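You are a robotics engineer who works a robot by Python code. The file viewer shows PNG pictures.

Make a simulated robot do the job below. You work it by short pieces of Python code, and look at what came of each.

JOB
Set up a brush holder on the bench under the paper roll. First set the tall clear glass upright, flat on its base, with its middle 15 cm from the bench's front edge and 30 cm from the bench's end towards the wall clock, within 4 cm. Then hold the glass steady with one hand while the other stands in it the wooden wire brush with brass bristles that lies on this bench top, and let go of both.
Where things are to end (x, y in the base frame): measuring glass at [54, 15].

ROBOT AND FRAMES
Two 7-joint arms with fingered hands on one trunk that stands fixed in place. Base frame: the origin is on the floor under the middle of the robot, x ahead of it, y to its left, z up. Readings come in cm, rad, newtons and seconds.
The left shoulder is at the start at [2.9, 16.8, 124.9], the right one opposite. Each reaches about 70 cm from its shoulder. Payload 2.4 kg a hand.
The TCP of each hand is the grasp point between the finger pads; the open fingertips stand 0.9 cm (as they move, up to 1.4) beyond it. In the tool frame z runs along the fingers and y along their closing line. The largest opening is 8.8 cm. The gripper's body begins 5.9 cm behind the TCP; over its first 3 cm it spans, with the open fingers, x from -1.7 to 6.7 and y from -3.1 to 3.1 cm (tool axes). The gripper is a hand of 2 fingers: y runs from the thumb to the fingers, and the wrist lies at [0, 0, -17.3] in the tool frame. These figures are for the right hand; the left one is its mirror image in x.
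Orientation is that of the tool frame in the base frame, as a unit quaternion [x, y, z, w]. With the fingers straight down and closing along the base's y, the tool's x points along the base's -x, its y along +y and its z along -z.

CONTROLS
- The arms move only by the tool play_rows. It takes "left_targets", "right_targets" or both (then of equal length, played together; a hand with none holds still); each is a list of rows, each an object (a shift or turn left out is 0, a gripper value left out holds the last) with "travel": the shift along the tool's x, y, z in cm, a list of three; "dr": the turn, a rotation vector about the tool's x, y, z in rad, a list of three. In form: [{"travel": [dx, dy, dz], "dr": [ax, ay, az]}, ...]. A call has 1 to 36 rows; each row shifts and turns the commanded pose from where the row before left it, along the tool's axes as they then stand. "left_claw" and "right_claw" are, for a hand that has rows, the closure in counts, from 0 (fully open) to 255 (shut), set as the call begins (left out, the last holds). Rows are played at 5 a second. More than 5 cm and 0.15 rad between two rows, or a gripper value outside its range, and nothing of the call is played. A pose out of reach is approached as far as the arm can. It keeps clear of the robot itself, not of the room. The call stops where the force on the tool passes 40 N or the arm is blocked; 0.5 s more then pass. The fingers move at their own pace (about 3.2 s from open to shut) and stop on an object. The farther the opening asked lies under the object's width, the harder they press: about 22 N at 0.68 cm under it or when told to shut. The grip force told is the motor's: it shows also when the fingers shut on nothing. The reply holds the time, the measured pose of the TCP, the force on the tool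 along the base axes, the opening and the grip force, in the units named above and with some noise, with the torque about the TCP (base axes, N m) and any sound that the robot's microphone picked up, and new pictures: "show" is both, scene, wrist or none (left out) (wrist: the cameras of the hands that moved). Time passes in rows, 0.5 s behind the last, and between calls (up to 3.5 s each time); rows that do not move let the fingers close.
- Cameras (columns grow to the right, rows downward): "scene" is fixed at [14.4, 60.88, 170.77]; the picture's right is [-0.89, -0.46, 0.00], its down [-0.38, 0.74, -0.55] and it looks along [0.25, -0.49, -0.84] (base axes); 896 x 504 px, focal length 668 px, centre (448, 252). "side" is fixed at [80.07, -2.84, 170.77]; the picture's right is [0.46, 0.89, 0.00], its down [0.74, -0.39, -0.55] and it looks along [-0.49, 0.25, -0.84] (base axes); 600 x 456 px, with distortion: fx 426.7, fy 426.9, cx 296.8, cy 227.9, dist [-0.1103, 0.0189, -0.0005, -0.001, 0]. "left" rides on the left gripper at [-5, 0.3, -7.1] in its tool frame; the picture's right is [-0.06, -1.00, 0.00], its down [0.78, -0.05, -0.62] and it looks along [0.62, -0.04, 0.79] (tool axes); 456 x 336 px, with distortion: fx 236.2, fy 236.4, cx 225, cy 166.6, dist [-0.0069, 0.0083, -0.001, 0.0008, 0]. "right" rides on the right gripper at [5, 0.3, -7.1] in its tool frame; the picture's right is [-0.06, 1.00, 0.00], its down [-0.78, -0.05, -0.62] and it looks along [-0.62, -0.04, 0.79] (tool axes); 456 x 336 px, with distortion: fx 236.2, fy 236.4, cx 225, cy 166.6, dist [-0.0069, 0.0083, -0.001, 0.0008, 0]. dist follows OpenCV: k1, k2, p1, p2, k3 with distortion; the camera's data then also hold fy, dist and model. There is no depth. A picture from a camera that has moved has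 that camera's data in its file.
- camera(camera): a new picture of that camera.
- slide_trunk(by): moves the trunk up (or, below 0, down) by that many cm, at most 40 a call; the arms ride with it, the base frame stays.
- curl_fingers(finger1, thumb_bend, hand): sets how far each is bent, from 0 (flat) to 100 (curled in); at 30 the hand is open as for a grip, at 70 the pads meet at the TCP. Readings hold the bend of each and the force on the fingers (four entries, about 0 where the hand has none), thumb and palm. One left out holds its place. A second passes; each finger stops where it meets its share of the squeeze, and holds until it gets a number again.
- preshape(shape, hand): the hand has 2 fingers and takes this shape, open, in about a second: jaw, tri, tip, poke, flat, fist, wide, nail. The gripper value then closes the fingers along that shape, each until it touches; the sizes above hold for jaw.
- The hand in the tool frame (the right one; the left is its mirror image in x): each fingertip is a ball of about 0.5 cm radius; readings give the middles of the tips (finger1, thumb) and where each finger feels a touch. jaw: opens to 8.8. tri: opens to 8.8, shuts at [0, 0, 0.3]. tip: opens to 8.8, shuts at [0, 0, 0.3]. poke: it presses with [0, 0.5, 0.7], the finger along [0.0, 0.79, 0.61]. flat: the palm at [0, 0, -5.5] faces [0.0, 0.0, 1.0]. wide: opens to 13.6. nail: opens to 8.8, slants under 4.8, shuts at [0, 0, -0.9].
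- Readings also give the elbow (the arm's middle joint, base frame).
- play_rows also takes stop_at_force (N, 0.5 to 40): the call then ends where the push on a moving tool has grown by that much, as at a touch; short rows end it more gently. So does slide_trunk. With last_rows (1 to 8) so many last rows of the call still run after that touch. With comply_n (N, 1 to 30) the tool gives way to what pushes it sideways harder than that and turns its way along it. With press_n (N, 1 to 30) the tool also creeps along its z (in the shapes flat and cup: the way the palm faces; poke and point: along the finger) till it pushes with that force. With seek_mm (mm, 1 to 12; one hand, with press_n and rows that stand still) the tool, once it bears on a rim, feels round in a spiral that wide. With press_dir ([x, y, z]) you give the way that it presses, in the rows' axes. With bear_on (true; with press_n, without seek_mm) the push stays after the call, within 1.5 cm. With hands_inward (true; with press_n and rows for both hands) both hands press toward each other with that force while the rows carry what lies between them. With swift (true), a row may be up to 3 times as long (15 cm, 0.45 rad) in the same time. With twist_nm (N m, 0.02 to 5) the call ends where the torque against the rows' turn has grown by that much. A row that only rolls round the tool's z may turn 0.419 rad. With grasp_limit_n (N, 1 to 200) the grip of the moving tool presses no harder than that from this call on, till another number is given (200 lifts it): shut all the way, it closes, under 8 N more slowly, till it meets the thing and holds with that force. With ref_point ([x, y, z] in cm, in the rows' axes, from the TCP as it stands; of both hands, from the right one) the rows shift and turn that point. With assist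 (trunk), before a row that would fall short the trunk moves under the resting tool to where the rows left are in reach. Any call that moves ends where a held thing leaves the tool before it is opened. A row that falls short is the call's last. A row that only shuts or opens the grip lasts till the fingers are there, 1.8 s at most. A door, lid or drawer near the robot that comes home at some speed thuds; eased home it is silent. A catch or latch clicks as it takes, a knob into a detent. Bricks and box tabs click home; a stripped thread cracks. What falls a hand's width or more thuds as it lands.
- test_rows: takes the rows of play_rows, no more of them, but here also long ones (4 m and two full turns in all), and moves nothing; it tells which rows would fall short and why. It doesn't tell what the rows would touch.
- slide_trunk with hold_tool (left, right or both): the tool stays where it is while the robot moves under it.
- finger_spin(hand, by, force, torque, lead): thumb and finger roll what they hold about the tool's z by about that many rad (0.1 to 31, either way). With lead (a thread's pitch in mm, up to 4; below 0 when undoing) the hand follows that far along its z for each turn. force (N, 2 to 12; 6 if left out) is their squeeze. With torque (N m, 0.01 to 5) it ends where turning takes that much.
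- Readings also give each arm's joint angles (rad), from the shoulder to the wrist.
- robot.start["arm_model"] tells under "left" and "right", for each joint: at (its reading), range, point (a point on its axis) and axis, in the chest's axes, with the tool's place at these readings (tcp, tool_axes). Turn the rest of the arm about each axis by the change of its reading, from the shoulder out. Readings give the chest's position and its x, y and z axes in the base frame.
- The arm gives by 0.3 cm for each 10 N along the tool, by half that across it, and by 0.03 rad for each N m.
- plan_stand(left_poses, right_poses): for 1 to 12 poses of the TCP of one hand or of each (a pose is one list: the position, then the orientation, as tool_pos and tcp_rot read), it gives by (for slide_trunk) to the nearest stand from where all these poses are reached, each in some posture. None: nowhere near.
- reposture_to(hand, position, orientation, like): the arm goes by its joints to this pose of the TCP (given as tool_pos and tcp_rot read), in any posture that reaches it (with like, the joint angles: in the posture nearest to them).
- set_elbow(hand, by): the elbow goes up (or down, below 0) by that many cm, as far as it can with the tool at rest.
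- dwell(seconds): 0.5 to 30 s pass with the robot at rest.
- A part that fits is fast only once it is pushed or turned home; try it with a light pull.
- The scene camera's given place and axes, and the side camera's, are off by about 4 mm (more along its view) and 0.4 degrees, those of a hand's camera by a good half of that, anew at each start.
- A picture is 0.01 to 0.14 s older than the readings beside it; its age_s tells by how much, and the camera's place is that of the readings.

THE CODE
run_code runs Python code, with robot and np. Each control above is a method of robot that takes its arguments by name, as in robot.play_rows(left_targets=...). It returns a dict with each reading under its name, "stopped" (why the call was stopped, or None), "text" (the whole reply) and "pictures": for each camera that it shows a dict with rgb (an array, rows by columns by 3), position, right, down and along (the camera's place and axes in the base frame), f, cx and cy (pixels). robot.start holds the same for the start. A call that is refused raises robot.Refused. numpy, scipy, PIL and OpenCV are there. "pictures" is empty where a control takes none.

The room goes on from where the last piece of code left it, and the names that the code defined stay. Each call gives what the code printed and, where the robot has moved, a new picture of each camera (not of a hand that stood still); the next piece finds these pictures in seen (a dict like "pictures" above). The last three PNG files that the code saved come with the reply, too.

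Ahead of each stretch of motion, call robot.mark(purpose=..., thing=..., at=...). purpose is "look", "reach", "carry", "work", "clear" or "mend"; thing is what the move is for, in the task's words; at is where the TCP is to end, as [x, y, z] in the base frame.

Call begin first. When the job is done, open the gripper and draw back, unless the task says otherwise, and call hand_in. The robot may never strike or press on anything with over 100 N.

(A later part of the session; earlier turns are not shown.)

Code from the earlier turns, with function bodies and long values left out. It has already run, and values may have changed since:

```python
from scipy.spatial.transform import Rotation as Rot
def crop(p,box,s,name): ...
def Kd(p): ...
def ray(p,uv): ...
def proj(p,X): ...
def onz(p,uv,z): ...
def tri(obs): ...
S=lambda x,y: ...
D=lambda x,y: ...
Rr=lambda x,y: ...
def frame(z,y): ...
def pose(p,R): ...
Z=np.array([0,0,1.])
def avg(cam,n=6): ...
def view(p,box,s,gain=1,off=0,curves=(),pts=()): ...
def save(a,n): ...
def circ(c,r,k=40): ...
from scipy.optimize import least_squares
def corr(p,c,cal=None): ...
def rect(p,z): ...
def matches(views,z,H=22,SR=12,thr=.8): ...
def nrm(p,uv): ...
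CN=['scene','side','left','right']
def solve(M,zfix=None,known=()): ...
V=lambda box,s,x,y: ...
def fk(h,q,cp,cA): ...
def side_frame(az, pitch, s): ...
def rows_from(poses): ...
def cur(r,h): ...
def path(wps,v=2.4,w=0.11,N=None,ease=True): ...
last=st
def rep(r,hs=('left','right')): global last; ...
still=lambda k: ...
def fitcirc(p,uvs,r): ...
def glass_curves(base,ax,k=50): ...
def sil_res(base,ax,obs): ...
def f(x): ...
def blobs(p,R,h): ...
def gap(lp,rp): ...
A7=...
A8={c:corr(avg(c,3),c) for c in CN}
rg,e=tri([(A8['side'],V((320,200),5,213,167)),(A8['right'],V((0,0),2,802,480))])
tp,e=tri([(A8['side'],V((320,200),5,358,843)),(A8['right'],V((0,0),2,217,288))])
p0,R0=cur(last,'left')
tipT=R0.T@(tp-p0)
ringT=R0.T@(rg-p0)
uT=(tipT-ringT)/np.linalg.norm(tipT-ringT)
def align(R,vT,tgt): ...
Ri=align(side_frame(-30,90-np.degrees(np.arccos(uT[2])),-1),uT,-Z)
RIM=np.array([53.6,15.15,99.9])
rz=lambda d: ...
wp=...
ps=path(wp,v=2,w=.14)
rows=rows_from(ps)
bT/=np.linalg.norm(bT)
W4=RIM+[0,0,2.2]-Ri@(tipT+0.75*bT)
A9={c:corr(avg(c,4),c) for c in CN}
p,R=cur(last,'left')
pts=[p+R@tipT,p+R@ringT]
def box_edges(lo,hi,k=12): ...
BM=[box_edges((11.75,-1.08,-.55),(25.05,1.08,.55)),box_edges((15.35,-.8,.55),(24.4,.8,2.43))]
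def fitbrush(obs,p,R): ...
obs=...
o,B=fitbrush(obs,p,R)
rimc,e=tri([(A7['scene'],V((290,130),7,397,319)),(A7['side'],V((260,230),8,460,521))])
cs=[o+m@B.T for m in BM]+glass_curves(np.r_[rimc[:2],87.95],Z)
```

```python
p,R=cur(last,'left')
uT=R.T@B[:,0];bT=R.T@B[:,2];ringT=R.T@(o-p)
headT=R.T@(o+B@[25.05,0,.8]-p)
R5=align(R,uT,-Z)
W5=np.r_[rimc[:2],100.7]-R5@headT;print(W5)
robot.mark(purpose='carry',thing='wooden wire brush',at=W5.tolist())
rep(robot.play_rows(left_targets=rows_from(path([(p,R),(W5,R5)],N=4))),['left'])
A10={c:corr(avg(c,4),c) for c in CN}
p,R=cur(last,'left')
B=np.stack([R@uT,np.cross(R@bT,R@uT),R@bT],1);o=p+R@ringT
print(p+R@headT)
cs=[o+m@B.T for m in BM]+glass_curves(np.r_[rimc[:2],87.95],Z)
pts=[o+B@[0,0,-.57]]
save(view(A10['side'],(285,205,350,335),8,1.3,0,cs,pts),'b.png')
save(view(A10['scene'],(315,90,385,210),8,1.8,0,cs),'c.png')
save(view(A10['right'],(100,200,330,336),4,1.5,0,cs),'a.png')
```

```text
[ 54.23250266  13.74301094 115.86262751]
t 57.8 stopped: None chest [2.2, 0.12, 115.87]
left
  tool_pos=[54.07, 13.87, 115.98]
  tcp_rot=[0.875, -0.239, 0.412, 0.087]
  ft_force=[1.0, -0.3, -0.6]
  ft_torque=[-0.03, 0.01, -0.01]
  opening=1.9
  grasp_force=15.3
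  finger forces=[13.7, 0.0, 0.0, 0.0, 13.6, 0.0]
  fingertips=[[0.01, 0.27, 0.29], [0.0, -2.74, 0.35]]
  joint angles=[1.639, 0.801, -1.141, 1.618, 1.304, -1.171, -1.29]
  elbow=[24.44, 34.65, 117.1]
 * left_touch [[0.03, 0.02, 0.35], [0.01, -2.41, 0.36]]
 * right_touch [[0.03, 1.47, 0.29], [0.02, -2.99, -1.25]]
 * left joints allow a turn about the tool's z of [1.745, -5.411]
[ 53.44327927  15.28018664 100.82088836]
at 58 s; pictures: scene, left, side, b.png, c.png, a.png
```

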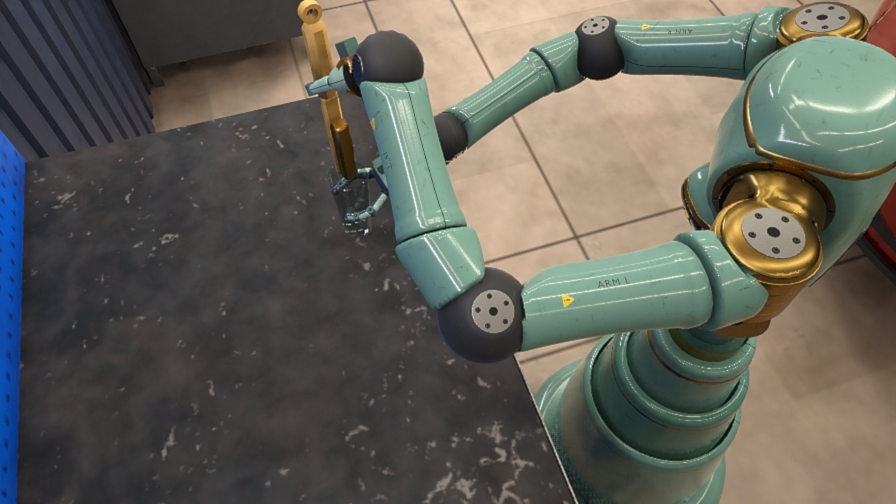

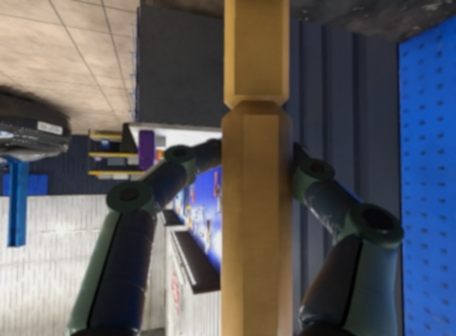

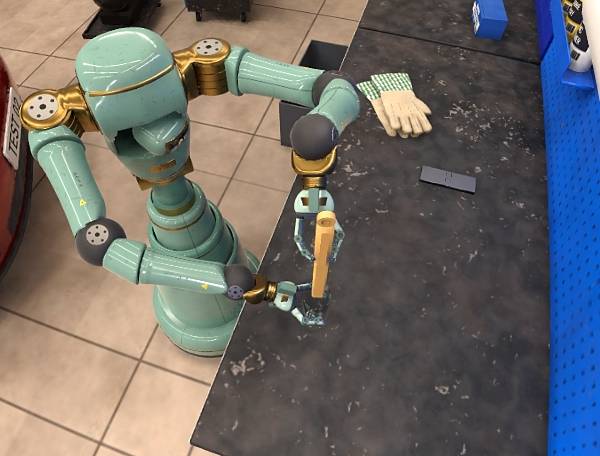

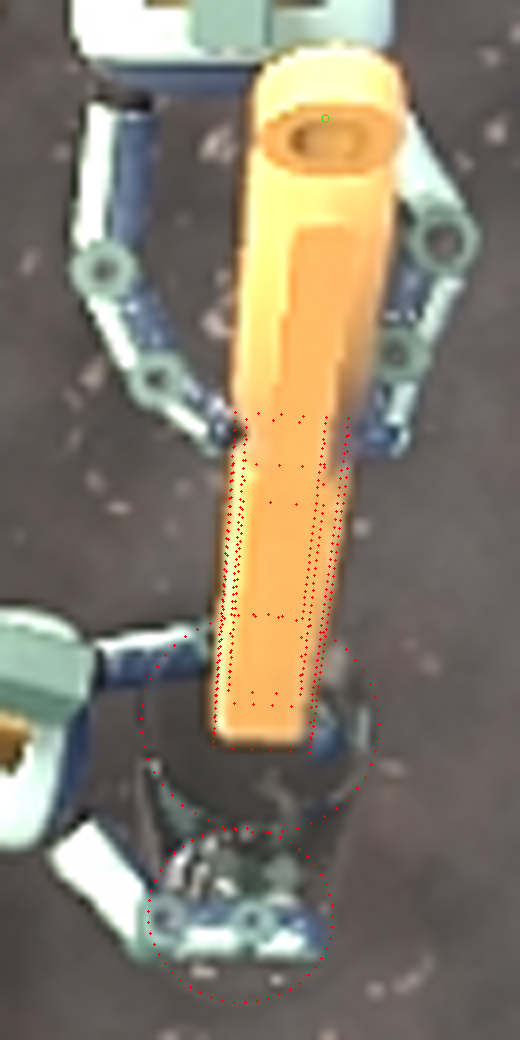

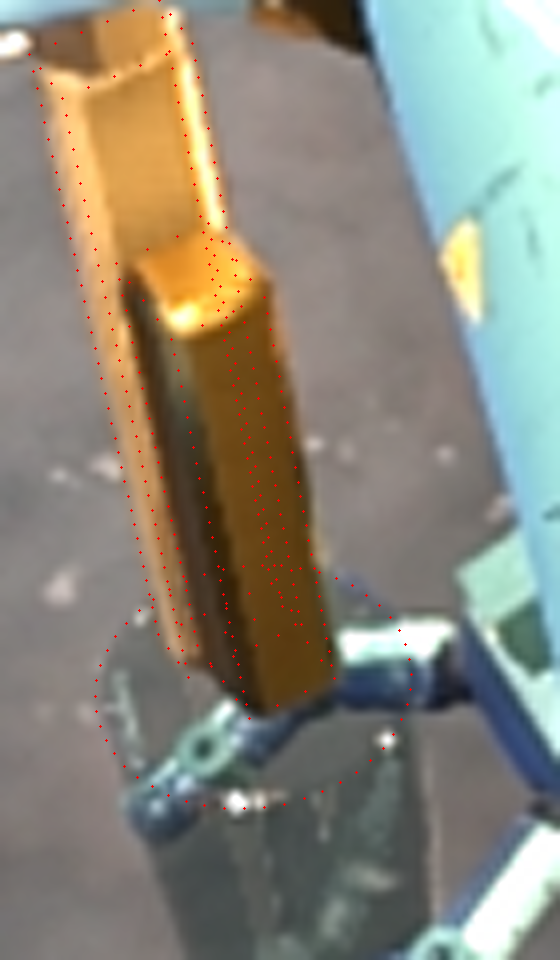

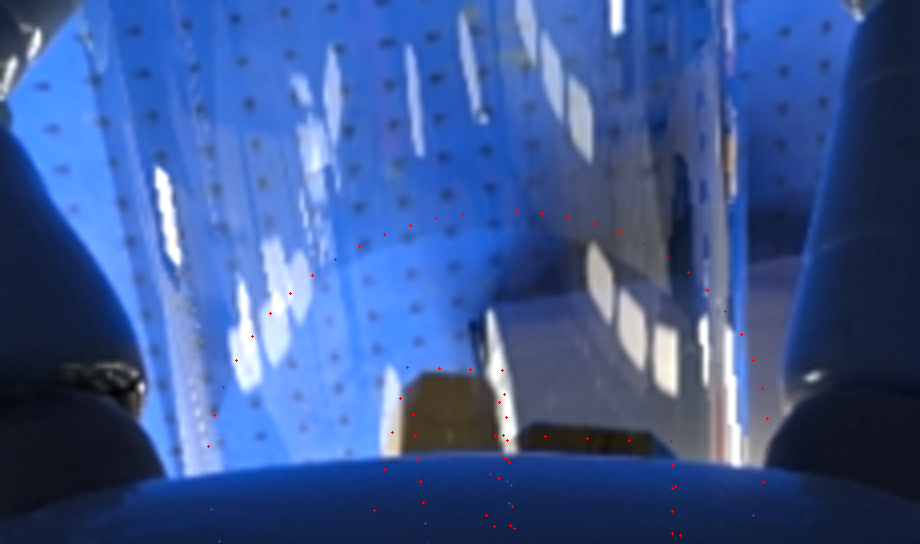

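```python
p,R=cur(last,'left')
d=np.array([.33,-.22,0])
zs=[-.3,-.7]+list(np.arange(-1.7,-10.8,-1.0))+[-11.3,-11.7]+list(np.arange(-11.9,-12.75,-.2))
ps=[(p,R),(p+d*.7+[0,0,zs[0]],R)]+[(p+d+[0,0,z],R) for z in zs[1:]]
robot.mark(purpose='carry',thing='wooden wire brush',at=(p+d+[0,0,-12.4]).tolist())
rep(robot.play_rows(left_targets=rows_from(ps),stop_at_force=2.5))
A11={c:corr(avg(c,4),c) for c in CN}
p,R=cur(last,'left')
B=np.stack([R@uT,np.cross(R@bT,R@uT),R@bT],1);o=p+R@ringT
print(p+R@headT)
cs=[o+m@B.T for m in BM]+glass_curves(np.r_[rimc[:2],87.95],Z)
save(view(A11['side'],(265,220,365,335),8,1.3,0,cs[2:]),'b.png')
save(view(A11['scene'],(295,90,425,250),6,1.8,0,cs[2:]),'c.png')
save(view(A11['right'],(0,0,456,336),2,1.5,0),'a.png')
```

```text
t 64.2 stopped: stopped in row 19 (left hand): the force on the tool changed by as much as was asked; the commanded pose now lies on the row's line, as far along as the tool got chest [2.28, 0.25, 115.99]
left
  tool_pos=[54.55, 13.75, 103.73]
  tcp_rot=[0.874, -0.239, 0.413, 0.088]
  ft_force=[0.8, -0.3, -0.7]
  ft_torque=[0.0, -0.01, 0.03]
  opening=1.9
  grasp_force=15.5
  finger forces=[13.6, 0.0, 0.0, 0.1, 13.5, 0.0]
  fingertips=[[0.01, 0.27, 0.29], [0.0, -2.74, 0.35]]
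  joint angles=[1.365, 0.846, -1.22, 1.682, 1.096, -0.904, -1.23]
  elbow=[23.23, 35.39, 111.39]
right
  tool_pos=[54.14, 16.51, 94.23]
  tcp_rot=[-0.379, 0.728, 0.266, 0.506]
  ft_force=[-0.4, -0.3, -0.3]
  ft_torque=[0.01, 0.01, -0.02]
  opening=3.81
  grasp_force=5.7
  finger forces=[6.2, 0.0, 0.0, 0.0, 5.5, 0.1]
  fingertips=[[0.04, 1.8, 0.37], [0.03, -3.33, 0.28]]
  joint angles=[1.337, 0.066, -1.688, 1.038, 0.834, -0.099, -1.014]
  elbow=[29.55, -15.89, 107.49]
 * left_touch [[-0.02, -0.02, 0.33], [-0.06, -2.4, 0.3]]
 * right_touch [[0.04, 1.49, 0.18], [-0.04, -3.11, -1.2]]
 * left joints allow a turn about the tool's z of [1.92, -5.411]
 * stopped in row 19 (left hand) the force on the tool changed by as much as was asked; the commanded pose now lies on the row's line, as far along as the tool got
[53.95663872 15.12444569 88.5662639 ]
at 64 s; pictures: scene, left, side, b.png, c.png, a.png
```

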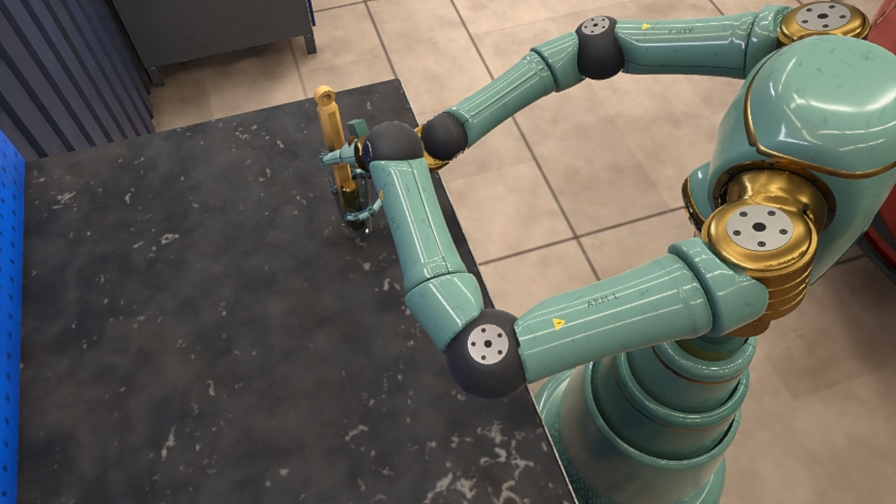

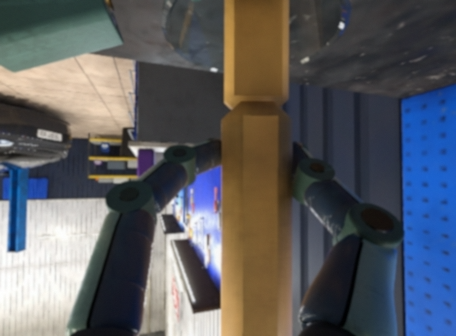

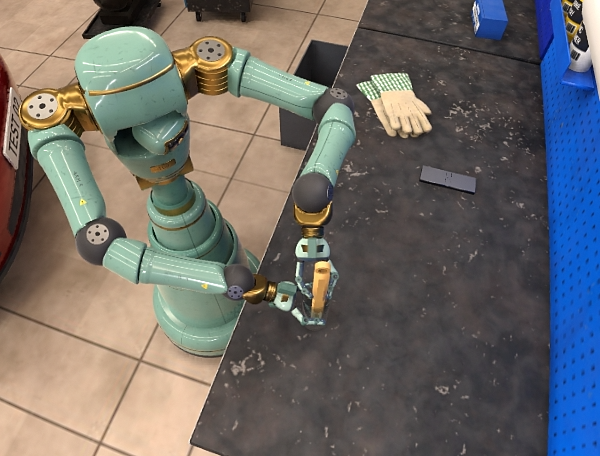

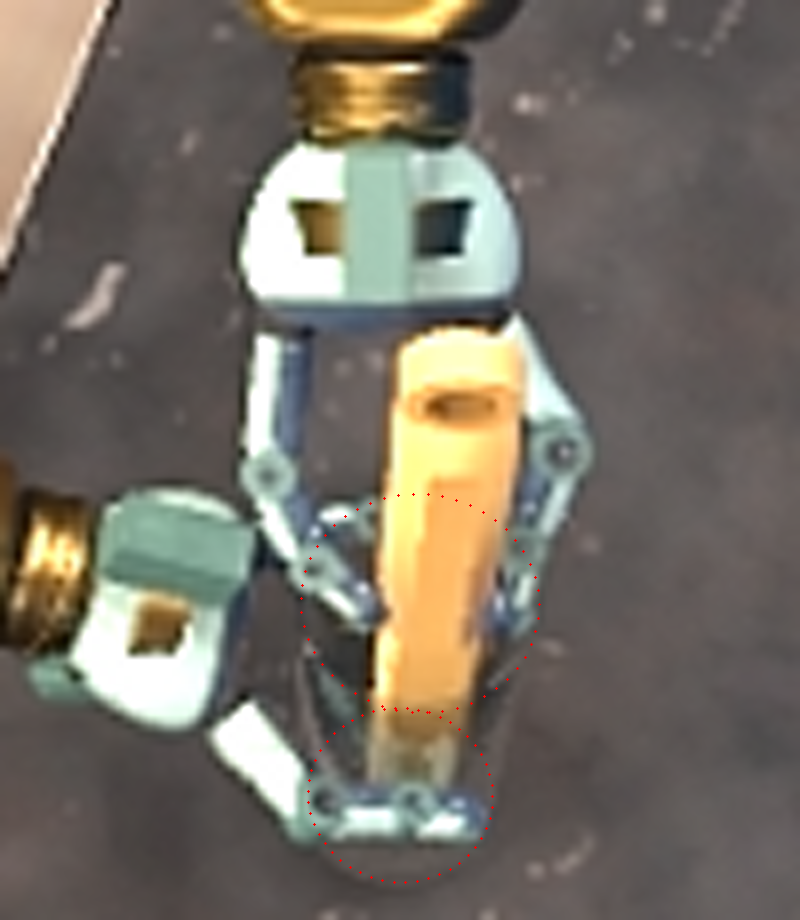

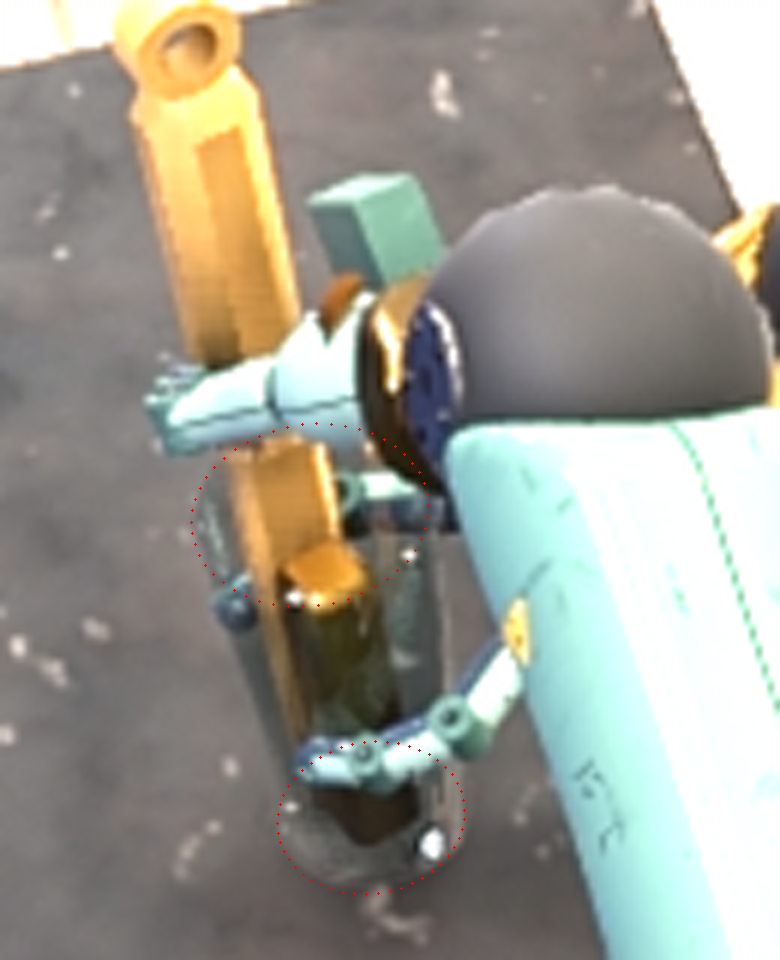

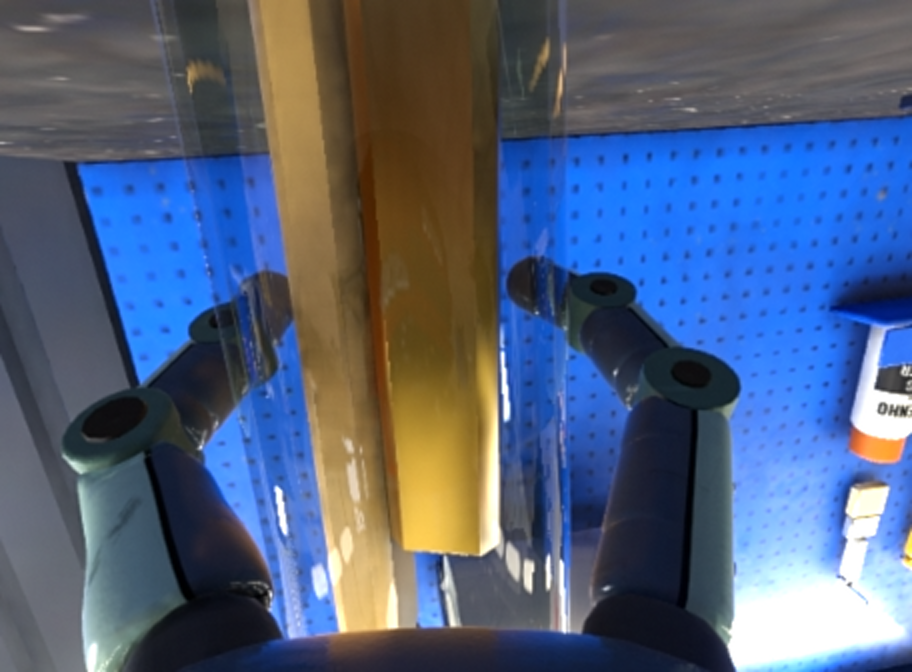

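```python
p,R=cur(last,'left')
E=np.array([43.,23.,111.])
robot.mark(purpose='clear',thing='wooden wire brush',at=E.tolist())
r=robot.play_rows(left_targets=still(1),left_claw=50);rep(r,['left'])
rows=rows_from(path([(p,R),(p-5*R[:,2],R),(E,R)],v=2))
t=robot.test_rows(left_targets=rows)['text'];print(t)
if r['left_opening']>6 and max(r['left_finger forces'])<.5 and t.startswith('every'):
    rep(robot.play_rows(left_targets=rows))
A12={c:corr(avg(c,4),c) for c in CN}
cs=glass_curves(np.r_[rimc[:2],87.95],Z)
save(view(A12['side'],(265,220,365,335),8,1.3,0,cs),'b.png')
save(view(A12['right'],(0,0,456,336),2,1.5,0),'a.png')
```

```text
t 65.6 stopped: None chest [2.27, 0.25, 115.99]
left
  tool_pos=[54.66, 13.88, 103.52]
  tcp_rot=[0.874, -0.24, 0.413, 0.089]
  ft_force=[-0.2, 0.3, -0.7]
  ft_torque=[-0.03, 0.01, 0.01]
  opening=7.12
  grasp_force=0.1
  finger forces=[0.0, 0.1, 0.0, 0.1, 0.1, 0.0]
  fingertips=[[0.03, 4.12, 0.34], [0.06, -4.13, 0.29]]
  joint angles=[1.363, 0.846, -1.22, 1.679, 1.098, -0.902, -1.234]
  elbow=[23.04, 35.16, 111.33]
 * left_mean force [0.1, 0.15, -0.07]
 * right_mean force [-0.13, 0.1, 0.13]
 * right_touch [[-0.01, 1.5, 0.13], [-0.04, -3.17, -1.19]]
 * left joints allow a turn about the tool's z of [1.92, -5.411]
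every row is in reach
left fingertips at the last pose, as now bent (base frame): [[41.3, 19.2, 110.4], [45.4, 26.3, 110.8]]
t 68.5 stopped: None chest [2.03, 0.2, 116.04]
left
  tool_pos=[43.04, 22.81, 110.77]
  tcp_rot=[0.874, -0.239, 0.413, 0.088]
  ft_force=[-0.6, -0.1, -0.2]
  ft_torque=[0.0, -0.01, 0.03]
  opening=7.12
  grasp_force=0.1
  finger forces=[0.0, 0.1, 0.0, 0.1, 0.1, 0.1]
  fingertips=[[0.03, 4.12, 0.34], [0.06, -4.13, 0.29]]
  joint angles=[1.398, 1.382, -1.061, 2.119, 1.433, -0.983, -1.323]
  elbow=[11.27, 43.08, 115.7]
right
  tool_pos=[54.12, 16.5, 94.24]
  tcp_rot=[-0.379, 0.728, 0.266, 0.506]
  ft_force=[0.7, 0.3, 0.0]
  ft_torque=[0.02, 0.02, 0.03]
  opening=3.81
  grasp_force=4.9
  finger forces=[6.0, 0.0, 0.1, 0.0, 5.7, 0.1]
  fingertips=[[0.04, 1.8, 0.37], [0.03, -3.33, 0.28]]
  joint angles=[1.34, 0.066, -1.691, 1.035, 0.838, -0.096, -1.012]
  elbow=[29.27, -15.59, 107.49]
 * right_touch [[0.0, 1.53, 0.22], [0.04, -3.13, -1.23]]
 * left joints allow a turn about the tool's z of [1.571, -4.363]
at 69 s; pictures: scene, left, side, b.png, a.png
```

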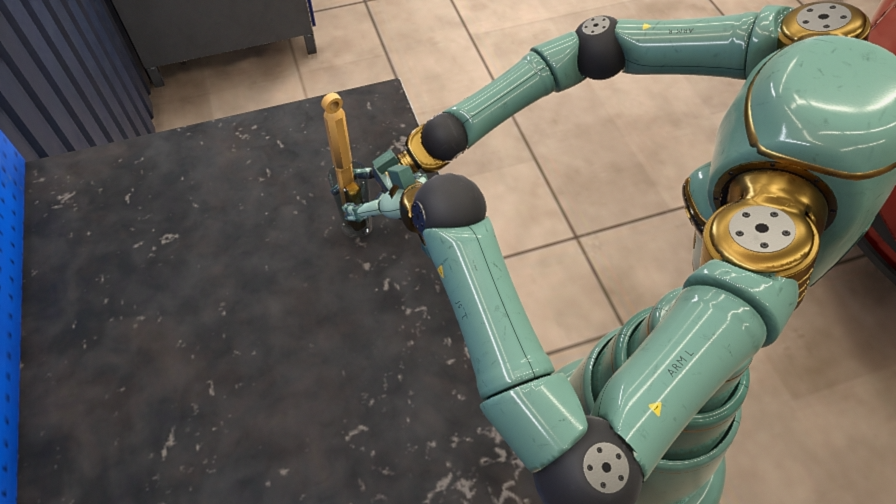

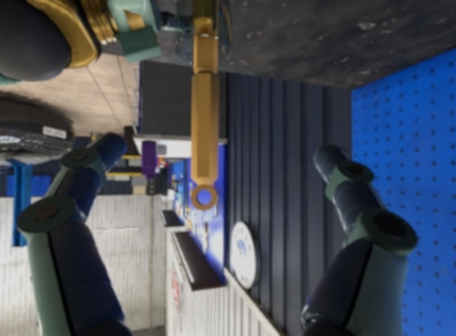

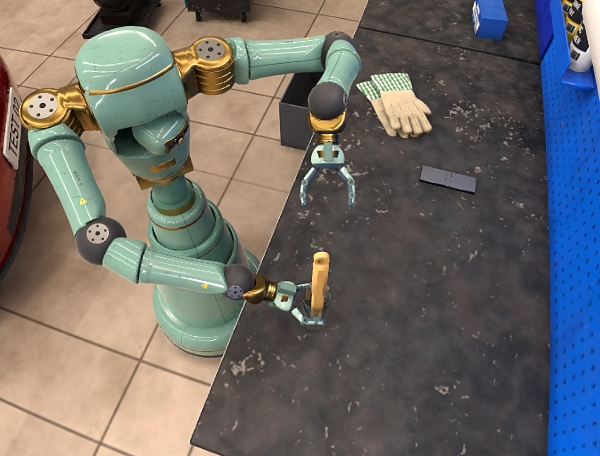

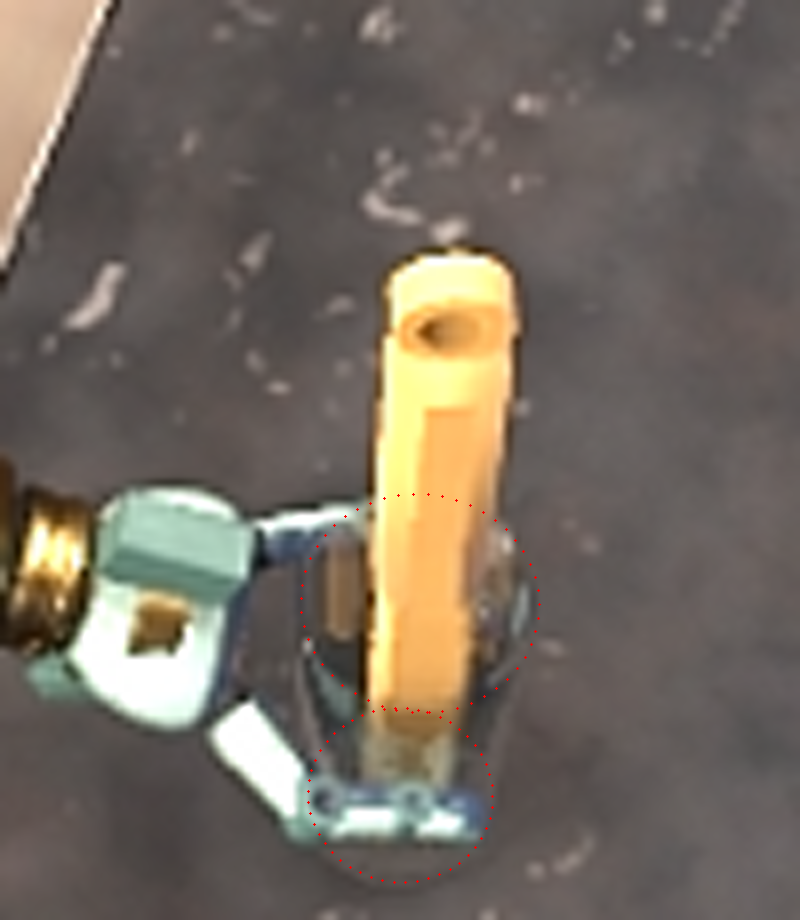

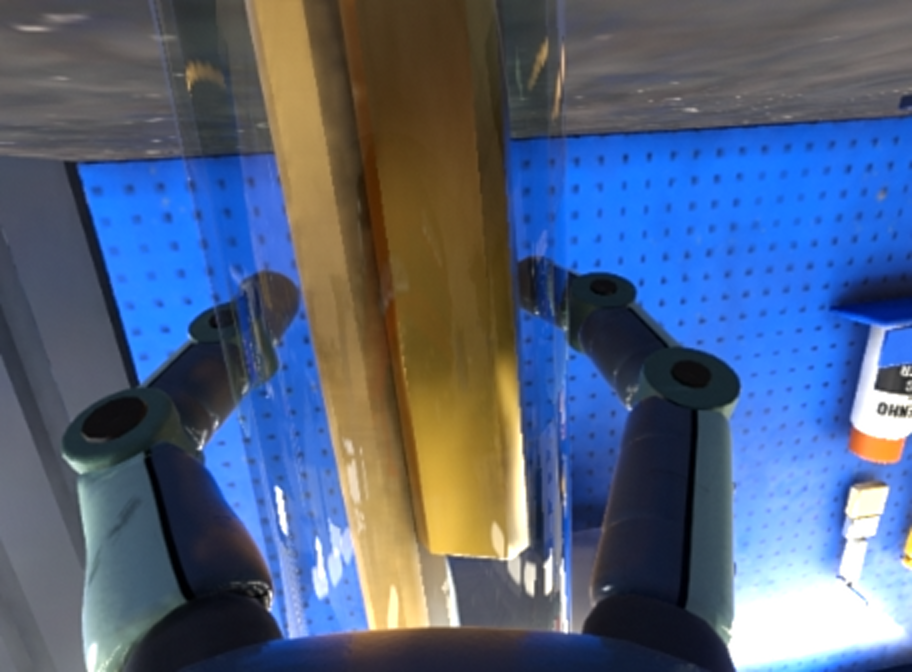

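```python
p,R=cur(last,'right')
E=p-15*R[:,2]-0.5*R[:,1]+[0,0,2]
robot.mark(purpose='clear',thing='tall clear glass',at=E.tolist())
rows=rows_from(path([(p,R),(p-5*R[:,2]-.4*R[:,1],R),(E,R)],v=2))
t=robot.test_rows(right_targets=rows)['text'];print(t)
r=robot.play_rows(right_targets=still(1),right_claw=0);rep(r,['right'])
if r['right_opening']>8 and max(r['right_finger forces'])<.4 and t.startswith('every'):
    rep(robot.play_rows(right_targets=rows),['right'])
A13={c:corr(avg(c,4),c) for c in CN}
cs=glass_curves(np.r_[rimc[:2],87.95],Z)
save(view(A13['side'],(265,220,365,335),8,2,15,cs),'b.png')
save(view(A13['right'],(0,0,456,336),2,1.5,0,cs),'a.png')
c=rimc[:2]-onz(A13['scene'],(398.5,79),87.95)[:2];print('from front',c@[.703,.711],'from end',c@[-.711,.703])
```

```text
every row is in reach
right fingertips at the last pose, as now bent (base frame): [[45.3, 6.0, 101.4], [49.4, 3.0, 101.4]]
t 69.9 stopped: None chest [2.02, 0.2, 116.04]
right
  tool_pos=[54.12, 16.5, 94.24]
  tcp_rot=[-0.379, 0.728, 0.264, 0.506]
  ft_force=[0.3, -0.2, 0.4]
  ft_torque=[0.02, 0.01, -0.01]
  opening=8.77
  grasp_force=0.1
  finger forces=[0.0, 0.1, 0.0, 0.1, 0.0, 0.1]
  fingertips=[[0.03, 5.01, 0.3], [0.02, -5.01, 0.31]]
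  joint angles=[1.34, 0.066, -1.691, 1.035, 0.836, -0.096, -1.012]
  elbow=[29.27, -15.59, 107.49]
 * left_mean force [0.03, 0.07, -0.25]
 * right_mean force [0.04, 0.0, -0.26]
 * right joints allow a turn about the tool's z of [4.887, -4.712]
t 72.8 stopped: None chest [2.01, 0.07, 116.14]
right
  tool_pos=[46.68, 4.71, 101.33]
  tcp_rot=[-0.379, 0.728, 0.265, 0.507]
  ft_force=[0.4, 0.6, 0.1]
  ft_torque=[-0.03, 0.0, 0.01]
  opening=8.78
  grasp_force=0.0
  finger forces=[0.0, 0.1, 0.0, 0.0, 0.0, 0.0]
  fingertips=[[0.03, 5.01, 0.3], [0.02, -5.01, 0.31]]
  joint angles=[1.3, 0.653, -1.456, 1.873, 0.693, -0.417, -0.932]
  elbow=[25.6, -31.36, 108.4]
 * right joints allow a turn about the tool's z of [5.061, -4.363]
from front 14.983590811078994 from end 28.823699121327074
at 73 s; pictures: scene, right, side, b.png, a.png
```

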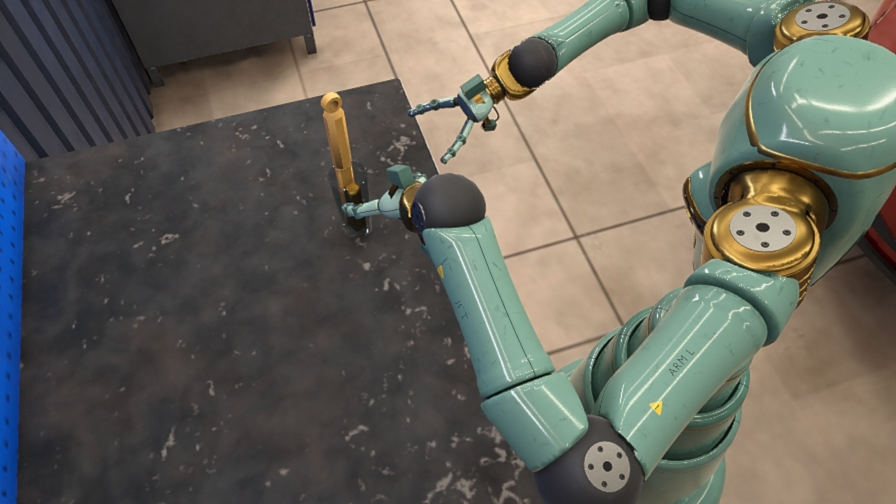

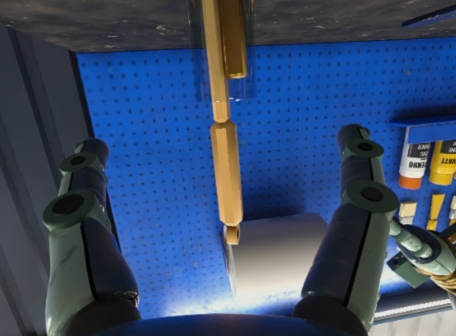

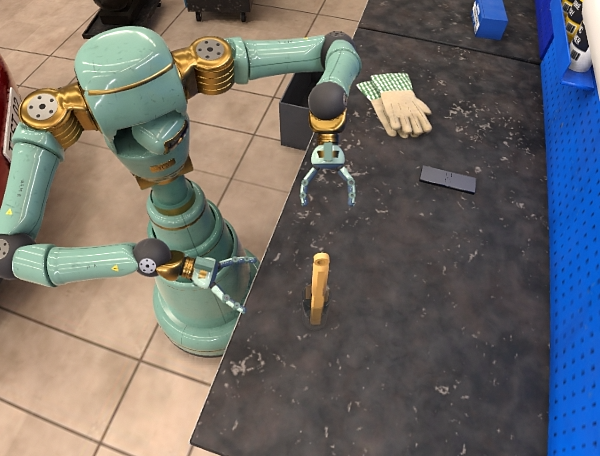

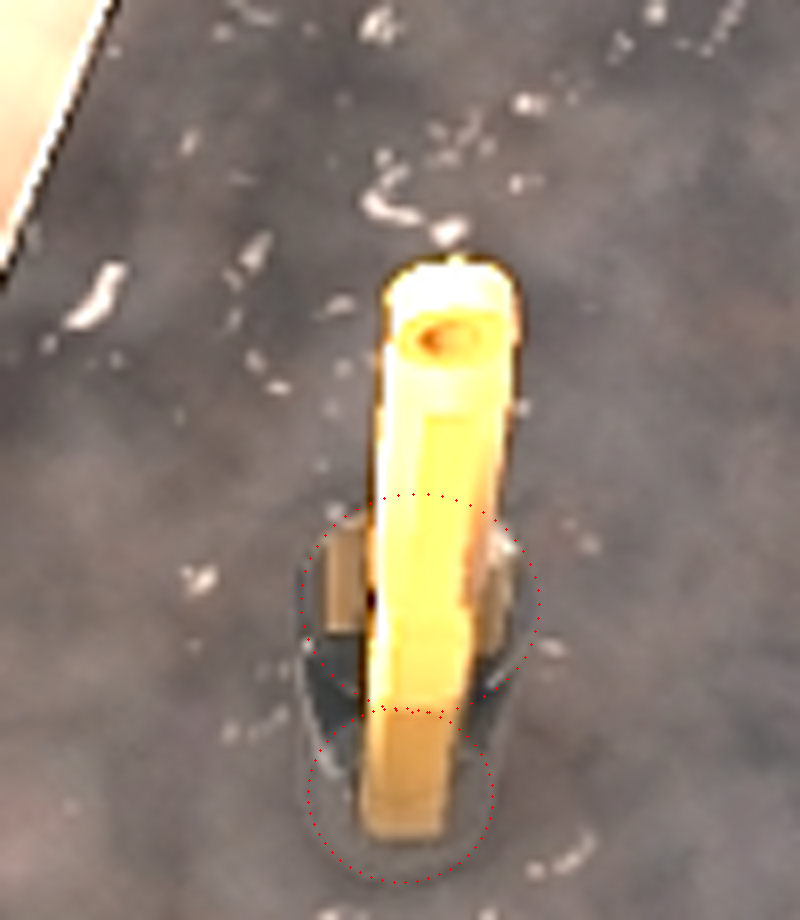

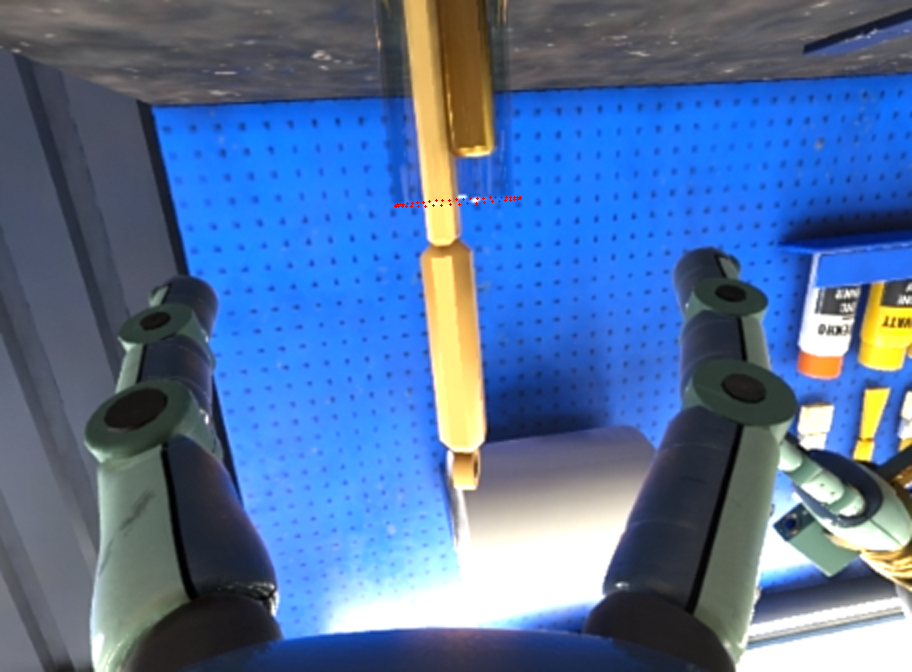

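Request:
hand_in()

```text
Handed in.
```

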